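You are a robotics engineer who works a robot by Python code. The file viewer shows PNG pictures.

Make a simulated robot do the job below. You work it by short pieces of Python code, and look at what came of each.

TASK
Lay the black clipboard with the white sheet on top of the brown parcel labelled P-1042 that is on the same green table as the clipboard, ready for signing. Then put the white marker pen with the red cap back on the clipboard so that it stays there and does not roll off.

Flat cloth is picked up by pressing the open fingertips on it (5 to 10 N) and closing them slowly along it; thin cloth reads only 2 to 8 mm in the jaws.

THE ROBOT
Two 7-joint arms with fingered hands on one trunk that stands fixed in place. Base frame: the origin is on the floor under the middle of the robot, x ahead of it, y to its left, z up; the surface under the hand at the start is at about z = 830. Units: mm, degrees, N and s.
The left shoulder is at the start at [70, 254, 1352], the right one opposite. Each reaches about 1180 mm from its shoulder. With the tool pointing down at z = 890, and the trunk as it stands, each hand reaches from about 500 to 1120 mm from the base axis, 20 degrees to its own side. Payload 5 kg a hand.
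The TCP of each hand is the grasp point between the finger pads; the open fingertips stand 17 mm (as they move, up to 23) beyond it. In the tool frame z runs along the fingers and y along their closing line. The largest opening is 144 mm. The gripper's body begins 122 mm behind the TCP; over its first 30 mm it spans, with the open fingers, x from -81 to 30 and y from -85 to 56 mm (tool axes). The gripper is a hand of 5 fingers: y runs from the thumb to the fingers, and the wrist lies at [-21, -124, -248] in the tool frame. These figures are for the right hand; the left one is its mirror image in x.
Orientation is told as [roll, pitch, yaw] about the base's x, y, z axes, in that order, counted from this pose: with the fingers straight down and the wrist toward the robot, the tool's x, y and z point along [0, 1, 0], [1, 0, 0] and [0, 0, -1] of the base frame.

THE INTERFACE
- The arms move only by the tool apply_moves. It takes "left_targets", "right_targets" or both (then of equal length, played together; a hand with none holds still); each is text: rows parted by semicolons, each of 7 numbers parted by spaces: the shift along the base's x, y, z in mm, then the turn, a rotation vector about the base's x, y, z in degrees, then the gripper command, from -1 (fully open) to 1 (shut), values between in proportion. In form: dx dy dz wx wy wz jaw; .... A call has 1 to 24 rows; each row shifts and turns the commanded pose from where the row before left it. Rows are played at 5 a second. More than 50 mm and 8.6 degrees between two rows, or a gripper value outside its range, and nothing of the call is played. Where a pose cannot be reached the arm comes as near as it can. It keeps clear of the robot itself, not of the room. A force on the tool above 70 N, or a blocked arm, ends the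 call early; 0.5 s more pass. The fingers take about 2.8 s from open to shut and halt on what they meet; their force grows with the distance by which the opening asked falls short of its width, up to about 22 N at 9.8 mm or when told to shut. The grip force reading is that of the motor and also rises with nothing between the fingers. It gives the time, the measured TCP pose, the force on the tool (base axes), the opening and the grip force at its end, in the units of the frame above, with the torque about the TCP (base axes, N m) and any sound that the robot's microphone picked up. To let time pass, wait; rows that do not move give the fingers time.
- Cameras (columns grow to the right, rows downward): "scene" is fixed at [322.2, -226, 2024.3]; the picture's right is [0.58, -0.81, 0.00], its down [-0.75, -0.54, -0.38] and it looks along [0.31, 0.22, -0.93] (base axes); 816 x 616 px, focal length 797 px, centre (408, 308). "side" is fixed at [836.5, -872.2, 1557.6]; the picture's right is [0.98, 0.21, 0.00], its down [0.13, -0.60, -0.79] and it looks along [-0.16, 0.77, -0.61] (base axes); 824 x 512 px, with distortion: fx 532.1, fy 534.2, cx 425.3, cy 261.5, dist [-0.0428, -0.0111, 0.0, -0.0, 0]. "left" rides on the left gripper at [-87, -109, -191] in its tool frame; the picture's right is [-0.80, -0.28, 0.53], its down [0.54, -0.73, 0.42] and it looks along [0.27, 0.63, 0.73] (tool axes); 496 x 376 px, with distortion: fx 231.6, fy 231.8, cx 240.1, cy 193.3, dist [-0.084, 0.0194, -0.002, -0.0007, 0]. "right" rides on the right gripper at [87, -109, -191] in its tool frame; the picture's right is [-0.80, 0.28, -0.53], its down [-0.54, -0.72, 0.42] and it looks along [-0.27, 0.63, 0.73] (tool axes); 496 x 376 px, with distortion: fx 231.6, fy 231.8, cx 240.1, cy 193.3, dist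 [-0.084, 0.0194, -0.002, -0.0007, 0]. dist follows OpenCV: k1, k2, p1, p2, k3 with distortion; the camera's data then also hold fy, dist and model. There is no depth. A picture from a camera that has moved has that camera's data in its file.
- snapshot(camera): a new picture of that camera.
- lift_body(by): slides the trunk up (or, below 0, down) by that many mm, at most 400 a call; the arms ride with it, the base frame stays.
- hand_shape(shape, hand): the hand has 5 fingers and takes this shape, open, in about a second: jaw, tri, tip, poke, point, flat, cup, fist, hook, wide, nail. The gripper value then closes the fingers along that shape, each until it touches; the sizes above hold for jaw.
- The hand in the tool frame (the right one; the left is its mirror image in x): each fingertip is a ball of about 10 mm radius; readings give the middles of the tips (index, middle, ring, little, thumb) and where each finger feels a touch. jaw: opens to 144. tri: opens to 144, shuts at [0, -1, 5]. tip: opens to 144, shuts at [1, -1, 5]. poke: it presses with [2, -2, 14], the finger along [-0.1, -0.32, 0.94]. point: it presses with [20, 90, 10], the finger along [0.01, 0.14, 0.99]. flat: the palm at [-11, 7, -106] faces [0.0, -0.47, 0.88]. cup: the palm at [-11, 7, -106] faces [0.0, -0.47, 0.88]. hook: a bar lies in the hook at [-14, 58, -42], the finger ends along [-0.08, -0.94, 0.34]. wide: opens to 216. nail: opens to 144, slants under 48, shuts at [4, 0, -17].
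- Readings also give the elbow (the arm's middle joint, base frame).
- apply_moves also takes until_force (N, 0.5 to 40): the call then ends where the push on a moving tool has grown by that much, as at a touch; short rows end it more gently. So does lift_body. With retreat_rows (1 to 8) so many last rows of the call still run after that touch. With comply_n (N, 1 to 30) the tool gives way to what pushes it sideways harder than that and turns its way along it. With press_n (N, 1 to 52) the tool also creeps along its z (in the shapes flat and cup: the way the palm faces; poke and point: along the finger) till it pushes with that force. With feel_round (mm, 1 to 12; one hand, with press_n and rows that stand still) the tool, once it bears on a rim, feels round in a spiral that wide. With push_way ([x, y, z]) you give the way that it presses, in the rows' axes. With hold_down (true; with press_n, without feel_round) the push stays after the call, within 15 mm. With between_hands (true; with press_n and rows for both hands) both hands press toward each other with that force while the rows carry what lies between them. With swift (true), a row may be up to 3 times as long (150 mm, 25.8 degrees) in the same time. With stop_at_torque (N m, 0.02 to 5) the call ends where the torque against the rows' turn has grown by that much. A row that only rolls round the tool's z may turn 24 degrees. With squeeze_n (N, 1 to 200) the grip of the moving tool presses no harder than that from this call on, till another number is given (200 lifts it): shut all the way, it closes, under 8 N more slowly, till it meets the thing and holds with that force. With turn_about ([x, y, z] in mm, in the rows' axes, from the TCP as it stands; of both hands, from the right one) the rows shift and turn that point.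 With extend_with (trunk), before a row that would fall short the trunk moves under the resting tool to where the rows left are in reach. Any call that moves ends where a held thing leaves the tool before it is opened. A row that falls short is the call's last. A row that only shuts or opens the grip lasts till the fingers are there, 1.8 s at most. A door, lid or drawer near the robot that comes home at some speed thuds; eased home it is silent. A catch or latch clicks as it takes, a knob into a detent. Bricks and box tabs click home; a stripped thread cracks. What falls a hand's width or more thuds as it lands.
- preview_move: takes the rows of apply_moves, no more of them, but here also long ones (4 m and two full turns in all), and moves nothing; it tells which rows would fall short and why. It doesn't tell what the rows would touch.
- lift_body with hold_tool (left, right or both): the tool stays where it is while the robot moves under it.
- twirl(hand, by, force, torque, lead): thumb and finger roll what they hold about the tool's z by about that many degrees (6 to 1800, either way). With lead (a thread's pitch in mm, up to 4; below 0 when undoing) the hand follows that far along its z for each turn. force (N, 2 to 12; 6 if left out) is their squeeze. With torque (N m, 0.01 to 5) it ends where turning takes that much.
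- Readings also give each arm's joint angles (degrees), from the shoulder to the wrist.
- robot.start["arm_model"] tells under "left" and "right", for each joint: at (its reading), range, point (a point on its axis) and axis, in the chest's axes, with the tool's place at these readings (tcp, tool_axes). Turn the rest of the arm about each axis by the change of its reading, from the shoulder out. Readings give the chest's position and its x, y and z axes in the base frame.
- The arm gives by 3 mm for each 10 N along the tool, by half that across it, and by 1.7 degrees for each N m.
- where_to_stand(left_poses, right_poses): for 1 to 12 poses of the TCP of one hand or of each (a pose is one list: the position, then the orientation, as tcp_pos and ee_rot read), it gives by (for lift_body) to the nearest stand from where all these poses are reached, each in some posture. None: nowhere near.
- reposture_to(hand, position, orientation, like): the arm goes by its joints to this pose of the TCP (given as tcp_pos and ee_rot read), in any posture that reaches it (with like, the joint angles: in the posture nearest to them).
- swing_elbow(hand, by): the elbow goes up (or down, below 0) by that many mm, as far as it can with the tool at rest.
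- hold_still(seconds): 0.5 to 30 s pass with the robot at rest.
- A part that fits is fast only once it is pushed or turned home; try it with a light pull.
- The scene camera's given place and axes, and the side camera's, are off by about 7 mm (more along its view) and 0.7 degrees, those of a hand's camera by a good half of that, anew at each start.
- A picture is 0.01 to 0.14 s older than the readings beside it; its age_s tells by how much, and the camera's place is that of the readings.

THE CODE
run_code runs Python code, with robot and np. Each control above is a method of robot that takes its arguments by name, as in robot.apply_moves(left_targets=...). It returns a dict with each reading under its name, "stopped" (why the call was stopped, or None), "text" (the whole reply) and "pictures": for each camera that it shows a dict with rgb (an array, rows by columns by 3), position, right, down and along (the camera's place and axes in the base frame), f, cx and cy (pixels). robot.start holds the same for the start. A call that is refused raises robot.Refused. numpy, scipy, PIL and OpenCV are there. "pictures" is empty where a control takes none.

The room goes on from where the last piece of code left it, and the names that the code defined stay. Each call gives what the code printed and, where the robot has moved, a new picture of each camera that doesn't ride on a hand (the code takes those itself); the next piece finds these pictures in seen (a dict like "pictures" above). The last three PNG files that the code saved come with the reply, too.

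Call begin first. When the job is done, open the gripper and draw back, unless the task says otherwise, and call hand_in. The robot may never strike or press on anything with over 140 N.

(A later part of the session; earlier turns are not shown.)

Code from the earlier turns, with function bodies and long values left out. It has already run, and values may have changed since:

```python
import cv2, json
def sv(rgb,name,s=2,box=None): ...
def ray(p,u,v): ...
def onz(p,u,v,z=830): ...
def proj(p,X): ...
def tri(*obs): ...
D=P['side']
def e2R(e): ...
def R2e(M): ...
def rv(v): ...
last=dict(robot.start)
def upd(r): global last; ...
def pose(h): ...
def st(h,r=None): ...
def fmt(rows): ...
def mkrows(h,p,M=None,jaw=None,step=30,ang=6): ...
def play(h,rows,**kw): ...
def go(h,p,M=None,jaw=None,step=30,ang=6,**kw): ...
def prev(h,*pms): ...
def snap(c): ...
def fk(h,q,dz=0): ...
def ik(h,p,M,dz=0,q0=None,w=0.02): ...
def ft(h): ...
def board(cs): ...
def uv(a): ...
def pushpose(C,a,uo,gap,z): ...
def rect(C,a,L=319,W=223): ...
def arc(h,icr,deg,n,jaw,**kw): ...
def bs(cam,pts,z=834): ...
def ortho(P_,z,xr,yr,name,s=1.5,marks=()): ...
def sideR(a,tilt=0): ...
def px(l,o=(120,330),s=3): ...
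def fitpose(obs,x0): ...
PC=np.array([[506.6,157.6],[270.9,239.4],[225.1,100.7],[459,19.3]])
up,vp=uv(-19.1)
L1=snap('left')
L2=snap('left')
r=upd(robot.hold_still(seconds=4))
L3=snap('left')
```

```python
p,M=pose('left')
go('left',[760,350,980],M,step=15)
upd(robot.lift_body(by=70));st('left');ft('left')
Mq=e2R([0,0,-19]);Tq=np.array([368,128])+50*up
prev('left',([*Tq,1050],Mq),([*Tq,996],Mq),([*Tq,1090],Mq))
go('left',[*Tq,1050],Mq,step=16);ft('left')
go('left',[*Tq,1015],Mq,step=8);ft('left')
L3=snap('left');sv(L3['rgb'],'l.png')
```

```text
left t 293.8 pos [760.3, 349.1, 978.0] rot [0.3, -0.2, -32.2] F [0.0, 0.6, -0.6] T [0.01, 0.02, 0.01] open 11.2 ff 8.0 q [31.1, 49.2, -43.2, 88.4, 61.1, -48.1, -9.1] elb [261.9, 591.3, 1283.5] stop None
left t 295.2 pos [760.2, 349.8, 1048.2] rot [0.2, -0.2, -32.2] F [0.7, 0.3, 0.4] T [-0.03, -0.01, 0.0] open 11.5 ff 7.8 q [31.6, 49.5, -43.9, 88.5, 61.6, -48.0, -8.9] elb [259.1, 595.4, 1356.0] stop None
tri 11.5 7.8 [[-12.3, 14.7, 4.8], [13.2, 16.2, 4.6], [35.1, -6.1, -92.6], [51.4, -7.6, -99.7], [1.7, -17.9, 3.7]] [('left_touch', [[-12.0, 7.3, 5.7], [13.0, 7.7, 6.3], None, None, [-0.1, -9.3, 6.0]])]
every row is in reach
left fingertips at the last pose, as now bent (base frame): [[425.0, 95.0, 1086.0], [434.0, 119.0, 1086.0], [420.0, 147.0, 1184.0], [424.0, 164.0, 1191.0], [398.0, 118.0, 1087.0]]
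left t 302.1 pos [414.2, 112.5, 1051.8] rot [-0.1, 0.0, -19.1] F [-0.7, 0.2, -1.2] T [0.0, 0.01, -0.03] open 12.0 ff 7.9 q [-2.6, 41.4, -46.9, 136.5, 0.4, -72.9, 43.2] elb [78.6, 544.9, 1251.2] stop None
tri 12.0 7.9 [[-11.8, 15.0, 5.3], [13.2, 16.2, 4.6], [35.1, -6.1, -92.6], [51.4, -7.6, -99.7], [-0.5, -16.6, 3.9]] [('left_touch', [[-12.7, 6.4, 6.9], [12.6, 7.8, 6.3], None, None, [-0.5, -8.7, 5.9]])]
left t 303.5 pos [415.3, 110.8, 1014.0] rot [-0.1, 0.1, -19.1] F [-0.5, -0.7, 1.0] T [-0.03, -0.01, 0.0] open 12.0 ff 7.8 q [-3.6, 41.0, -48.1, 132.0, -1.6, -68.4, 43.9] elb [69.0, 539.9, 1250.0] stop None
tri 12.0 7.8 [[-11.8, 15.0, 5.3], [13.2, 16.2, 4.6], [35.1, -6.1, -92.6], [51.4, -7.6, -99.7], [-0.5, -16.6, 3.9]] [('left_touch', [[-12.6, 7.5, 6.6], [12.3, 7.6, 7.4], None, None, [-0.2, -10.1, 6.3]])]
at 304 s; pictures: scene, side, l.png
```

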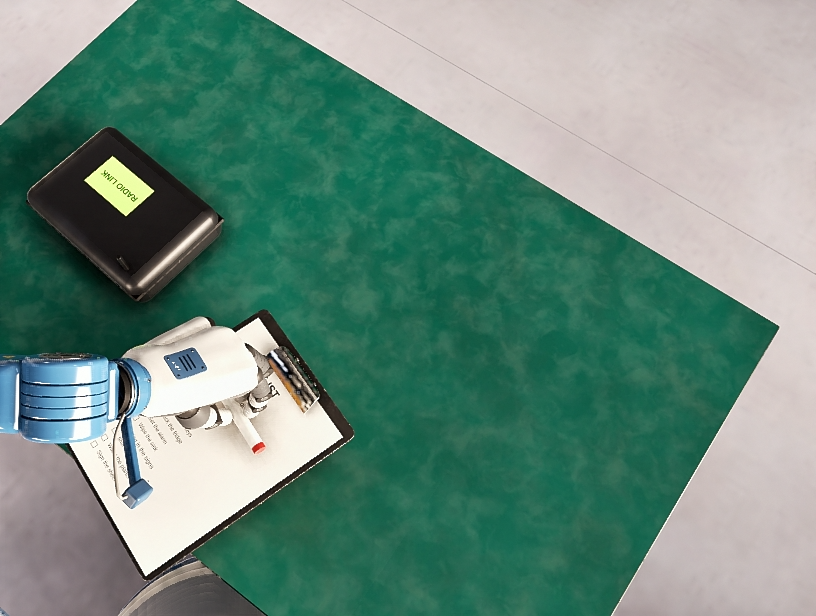

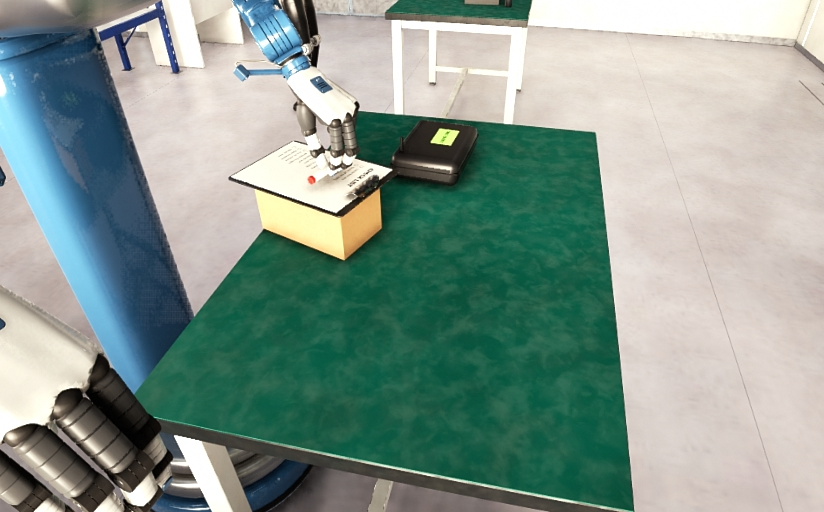

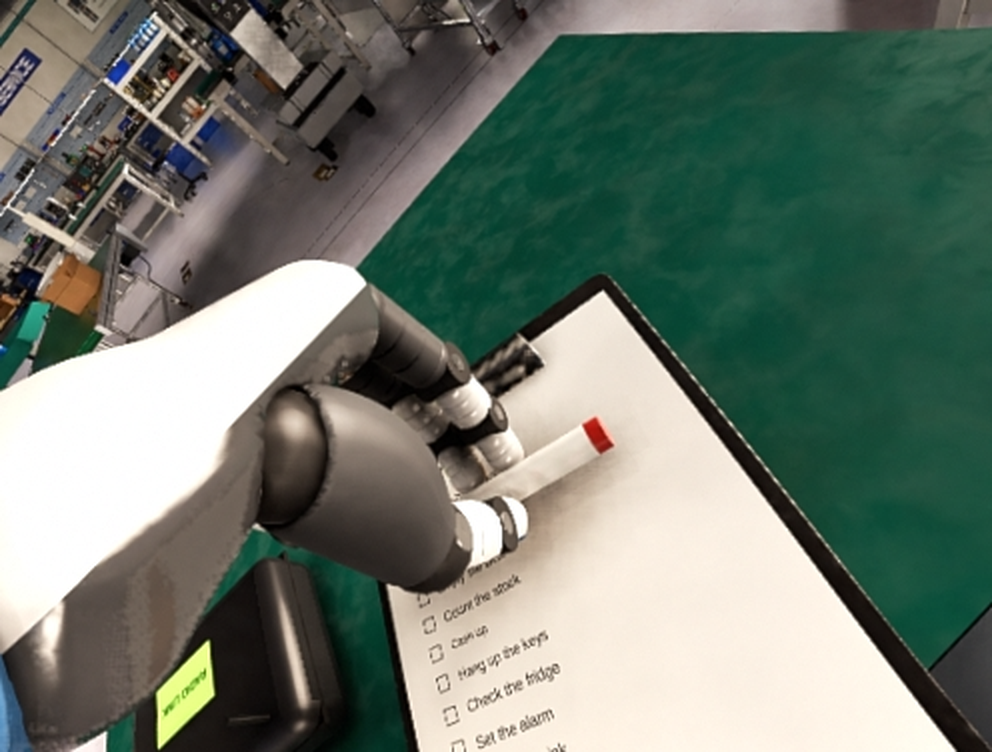

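```python
r=play('left',[[0,0,-1.0,0,0,0,1]]*24,until_force=1.8);st('left');ft('left')
r=upd(robot.hold_still(seconds=1));print(r['left_mean force'])
def redpos(P_,box=(270,190,340,260)):
    a=np.asarray(P_['rgb']).astype(int)[box[1]:box[3],box[0]:box[2]]
    m=(a[...,0]>120)&(a[...,1]<70)&(a[...,2]<70);yy,xx=np.nonzero(m)
    return (round(xx.mean()+box[0],2),round(yy.mean()+box[1],2),len(xx)) if len(xx) else None
print(redpos(snap('left')))
```

```text
STOP stopped in row 19 (left hand): the force on the tool changed by as much as was asked; the commanded pose now lies on the row's line, as far along as the tool got
left t 307.9 pos [415.9, 110.6, 997.1] rot [-0.1, 0.1, -19.1] F [0.7, -0.4, 0.6] T [-0.01, 0.0, -0.01] open 10.5 ff 8.2 q [-4.2, 40.6, -48.3, 130.0, -2.6, -66.3, 44.0] elb [64.0, 536.0, 1247.5] stop stopped in row 19 (left hand): the force on the tool changed by as much as was asked; the commanded pose now lies on the row's line, as far along as the tool got
tri 10.5 8.2 [[-11.8, 15.0, 5.3], [13.2, 16.2, 4.6], [35.1, -6.1, -92.6], [51.4, -7.6, -99.7], [1.6, -16.2, 4.5]] [('left_touch', [[-11.3, 7.5, 6.9], [12.7, 7.9, 7.0], None, None, [-1.1, -9.7, 6.1]])]
[0.1, 0.22, 0.03]
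(np.float64(298.89), np.float64(219.0), 120)
at 309 s; pictures: scene, side
```

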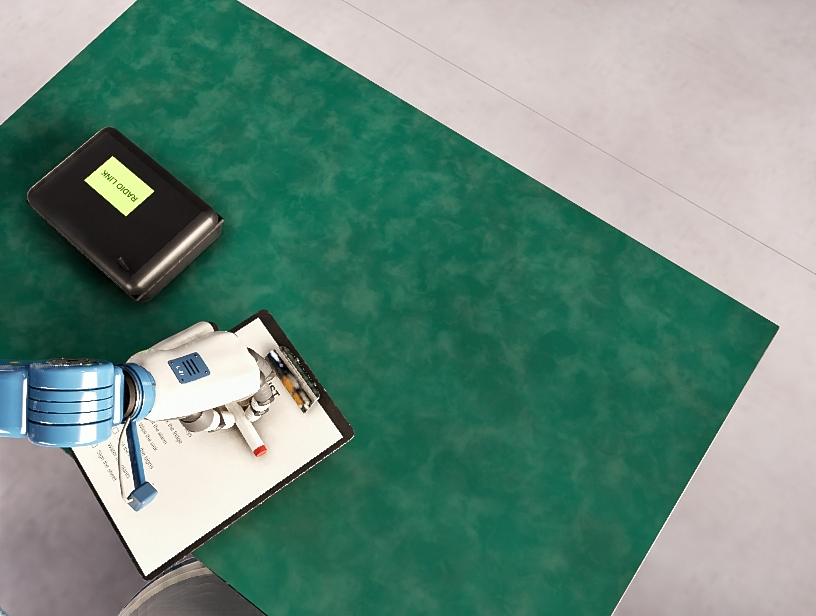

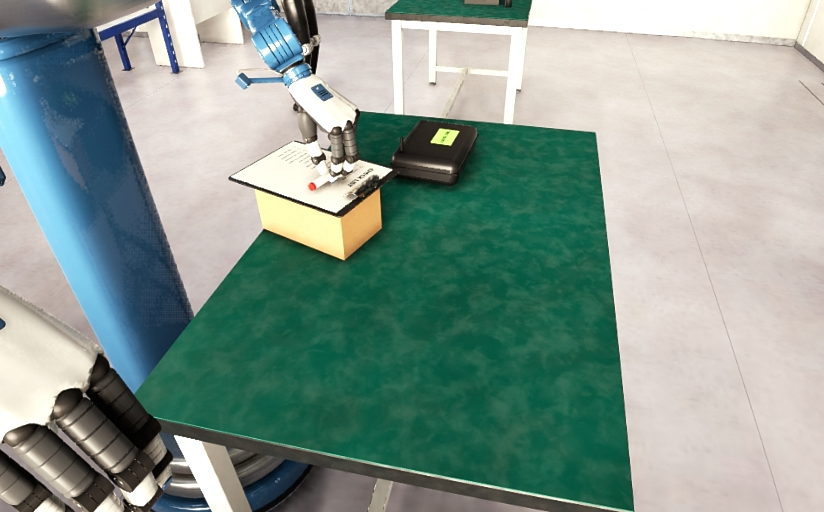

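```python
for j in (0.8,0.75,0.7):
    play('left',[[0,0,0,0,0,0,j]]);ft('left');print(last['left_contact_force'],redpos(snap('left')))
    upd(robot.hold_still(seconds=1));print('   ',redpos(snap('left')))
for j in (0.62,0.52):
    play('left',[[0,0,0,0,0,0,j]]);ft('left');print(last['left_contact_force'],redpos(snap('left')))
    upd(robot.hold_still(seconds=2));print('   ',redpos(snap('left')))
upd(robot.hold_still(seconds=5));L3=snap('left');print('   ',redpos(L3));ft('left')
sv(L3['rgb'],'b.png',4,(170,150,370,320))
```

```text
tri 14.0 0.1 [[-11.7, 16.8, 6.2], [14.0, 16.7, 4.5], [35.1, -6.1, -92.6], [51.4, -7.6, -99.7], [0.9, -20.5, 4.9]] []
[0.2, -0.2, 1.0] (np.float64(298.09), np.float64(217.23), 90)
    (np.float64(298.42), np.float64(218.01), 106)
tri 16.5 0.1 [[-13.6, 19.2, 6.2], [12.0, 19.0, 4.7], [34.9, -10.1, -81.7], [52.7, -11.0, -91.0], [0.5, -20.1, 4.9]] []
[-0.6, -0.6, 0.5] (np.float64(297.85), np.float64(217.17), 105)
    (np.float64(297.98), np.float64(217.16), 107)
tri 19.8 0.0 [[-12.1, 21.0, 6.8], [11.6, 21.3, 6.0], [35.5, -10.3, -77.9], [52.1, -12.0, -88.3], [0.6, -21.4, 4.9]] []
[-0.2, -0.4, -0.2] (np.float64(298.05), np.float64(217.52), 111)
    (np.float64(297.97), np.float64(217.41), 109)
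tri 25.1 0.1 [[-13.8, 23.7, 5.7], [12.0, 24.4, 5.2], [35.5, -10.3, -77.9], [52.1, -12.0, -88.3], [1.6, -25.3, 5.2]] []
[0.0, 0.1, 0.8] (np.float64(297.97), np.float64(217.48), 108)
    (np.float64(298.13), np.float64(217.55), 110)
tri 31.4 0.0 [[-13.7, 26.6, 6.5], [11.6, 27.4, 5.0], [35.5, -10.3, -77.9], [52.1, -12.0, -88.3], [1.2, -28.3, 4.6]] []
[0.1, -0.5, 0.2] (np.float64(298.03), np.float64(217.28), 109)
    (np.float64(297.97), np.float64(217.41), 109)
    (np.float64(298.17), np.float64(217.7), 110)
tri 31.4 0.1 [[-13.7, 26.6, 6.5], [11.6, 27.4, 5.0], [35.5, -10.3, -77.9], [52.1, -12.0, -88.3], [1.2, -28.3, 4.6]] []
at 325 s; pictures: scene, side, b.png
```

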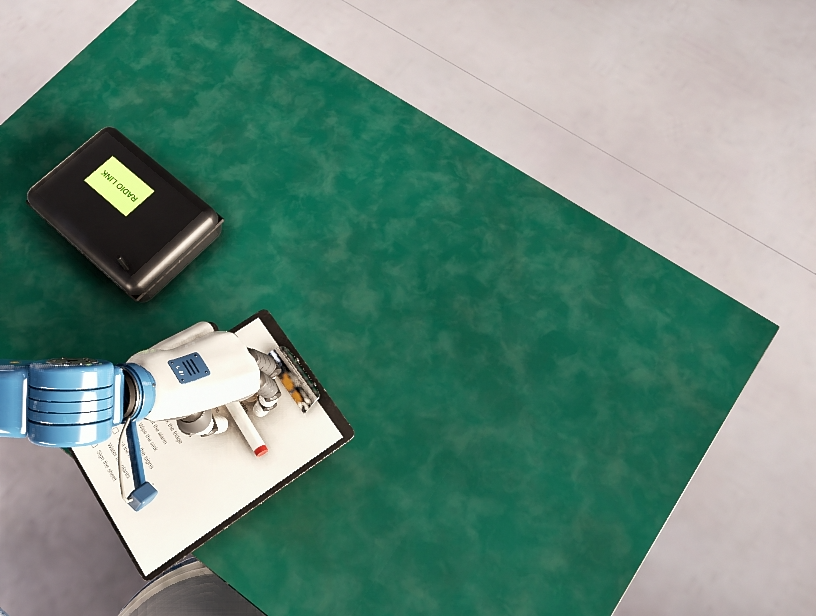

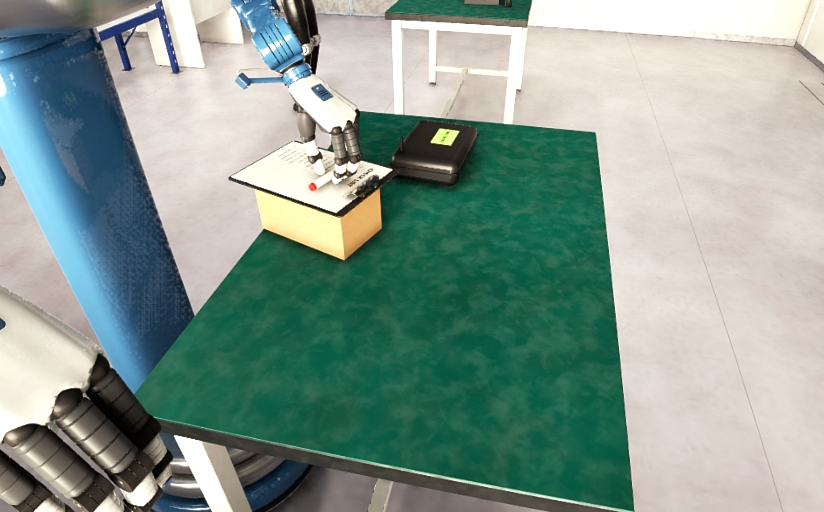

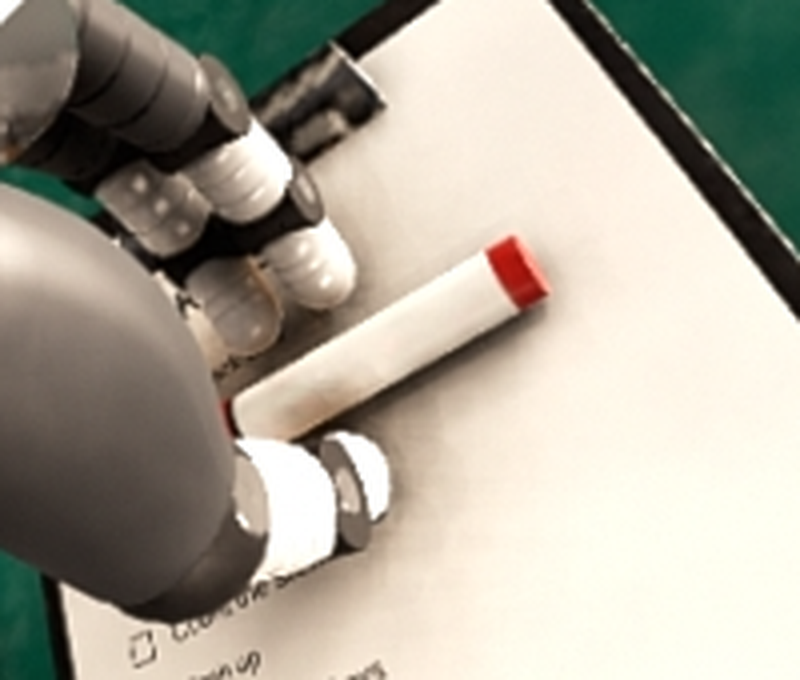

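```python
play('left',[[0,0,3,0,0,0,0.52]]*8);ft('left')
play('left',[[0,0,8,0,0,0,0.52]]*6);st('left')
go('left',[620,480,1200],e2R([0,0,-10]),step=25)
play('left',[[0,0,0,0,0,0,-1]]*2,squeeze_n=200);play('right',[[0,0,0,0,0,0,-1]]);st('left');st('right')
Sa=snap('scene');print(redpos(Sa,(240,430,285,470)),redpos(Sa,(190,340,245,410)))
r=upd(robot.hold_still(seconds=20))
Sb=snap('scene');Db=snap('side');print(redpos(Sb,(240,430,285,470)),redpos(Sb,(190,340,245,410)))
ortho(Sb,979,(150,580),(-100,330),'a.png',s=2,marks=[PC]);
sv(Db['rgb'],'b.png',4,(210,105,490,280))
sv(cv2.addWeighted(np.asarray(D['rgb']).astype('uint8'),0.5,np.asarray(Db['rgb']).astype('uint8'),0.5,0),'c.png',4,(210,105,490,280))
```

```text
tri 31.4 0.0 [[-13.7, 26.6, 6.5], [11.6, 27.4, 5.0], [35.5, -10.3, -77.9], [52.1, -12.0, -88.3], [1.2, -28.3, 4.6]] []
left t 328.1 pos [415.4, 111.3, 1069.9] rot [-0.1, 0.0, -19.1] F [0.1, 0.4, 0.4] T [-0.01, -0.01, 0.01] open 31.4 ff 0.0 q [-1.9, 41.0, -46.2, 138.4, 1.6, -75.5, 42.4] elb [80.7, 542.7, 1251.0] stop None
left t 332.7 pos [620.1, 480.3, 1197.5] rot [0.5, 0.1, -9.9] F [0.5, 0.2, 0.3] T [0.0, -0.02, 0.0] open 31.5 ff 0.1 q [5.5, 78.4, -20.4, 116.9, 55.6, -48.5, 28.2] elb [113.8, 711.2, 1514.3] stop None
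left t 340.9 pos [620.1, 480.2, 1197.7] rot [0.5, 0.1, -9.9] F [-1.2, -0.8, -0.2] T [0.0, 0.0, 0.04] open 142.6 ff 0.1 q [5.5, 78.4, -20.4, 116.9, 55.7, -48.5, 28.2] elb [113.8, 711.2, 1514.3] stop None
right t 340.9 pos [500.7, -680.9, 1150.4] rot [-0.5, -0.3, -9.6] F [-0.5, 0.5, -0.1] T [0.02, 0.02, 0.03] open 136.9 ff 0.0 q [12.0, 104.6, -56.4, 111.7, 30.8, -16.7, 75.0] elb [68.8, -713.5, 1707.4] stop None
(np.float64(259.63), np.float64(449.51), 57) (np.float64(219.95), np.float64(383.59), 382)
(np.float64(259.63), np.float64(449.51), 57) (np.float64(219.94), np.float64(383.6), 382)
at 361 s; pictures: scene, side, a.png, b.png, c.png
```

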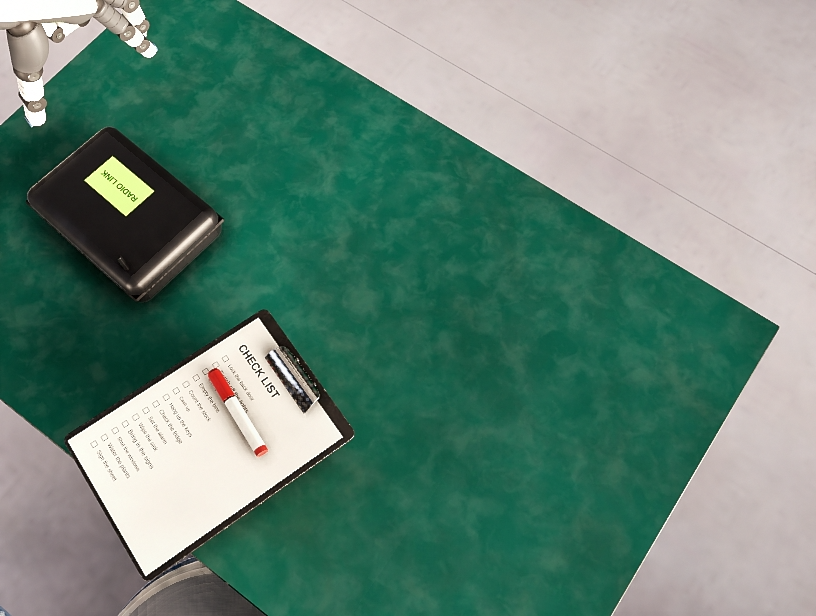

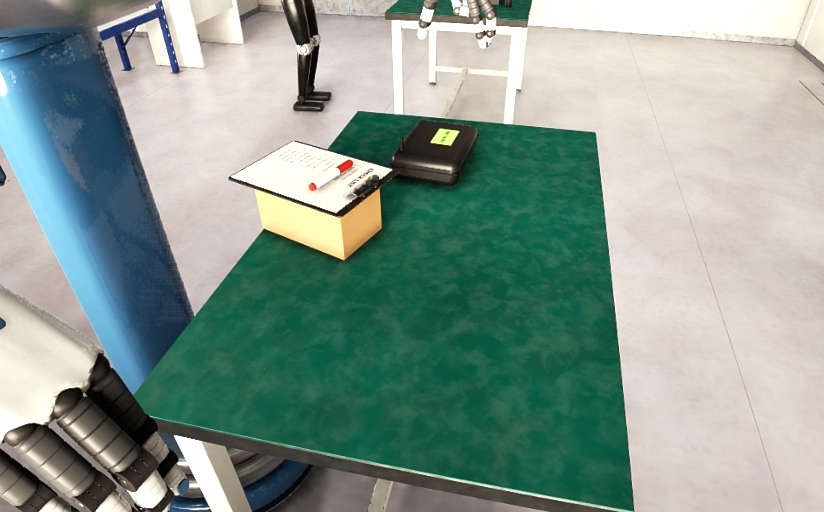

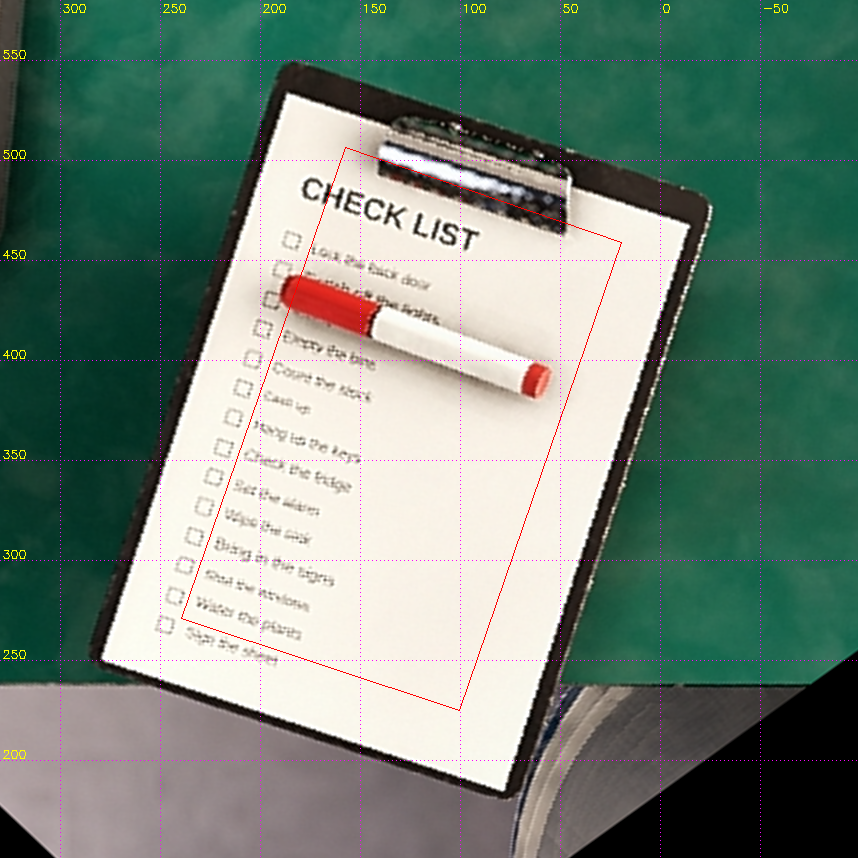

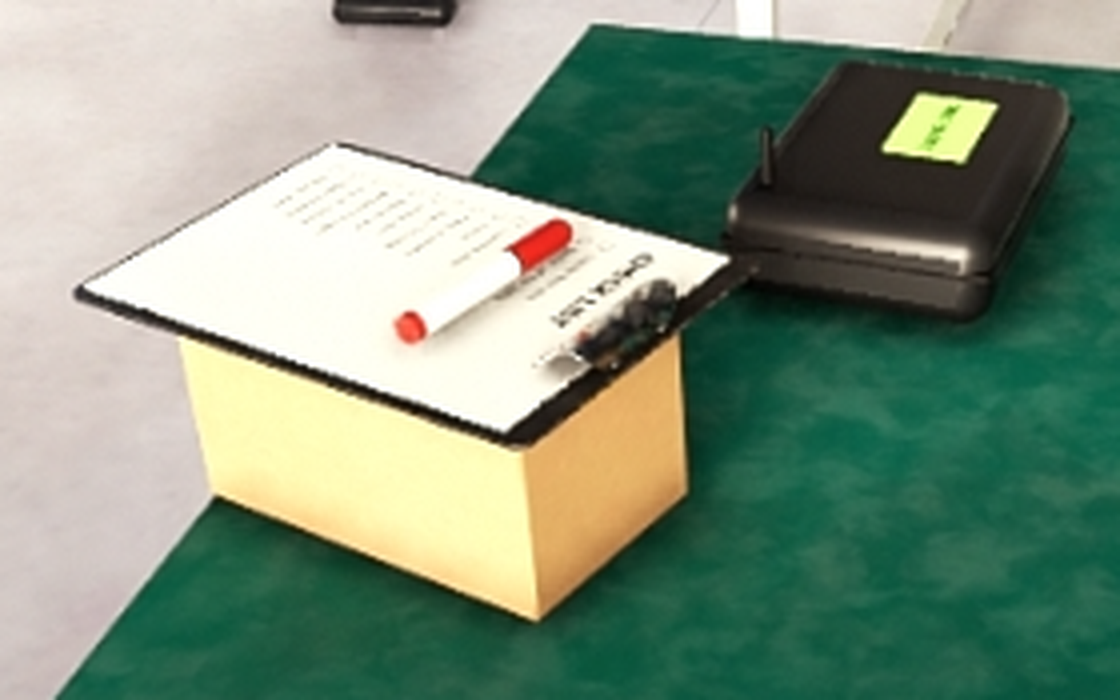

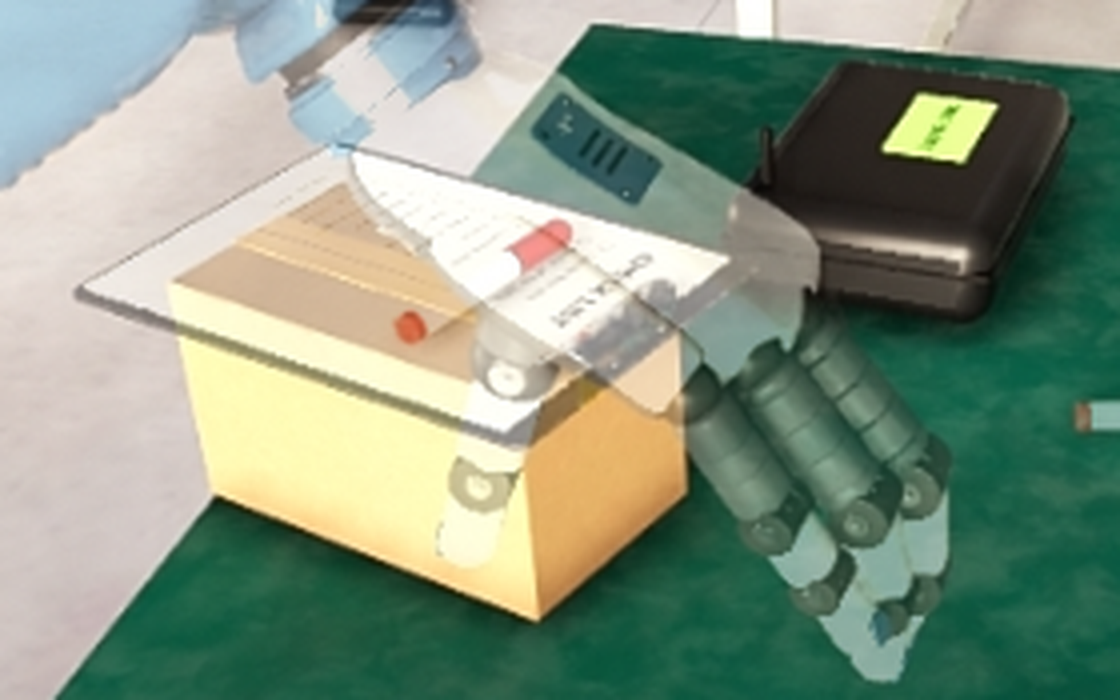

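Request:
hand_in()

```text
Handed in.
```

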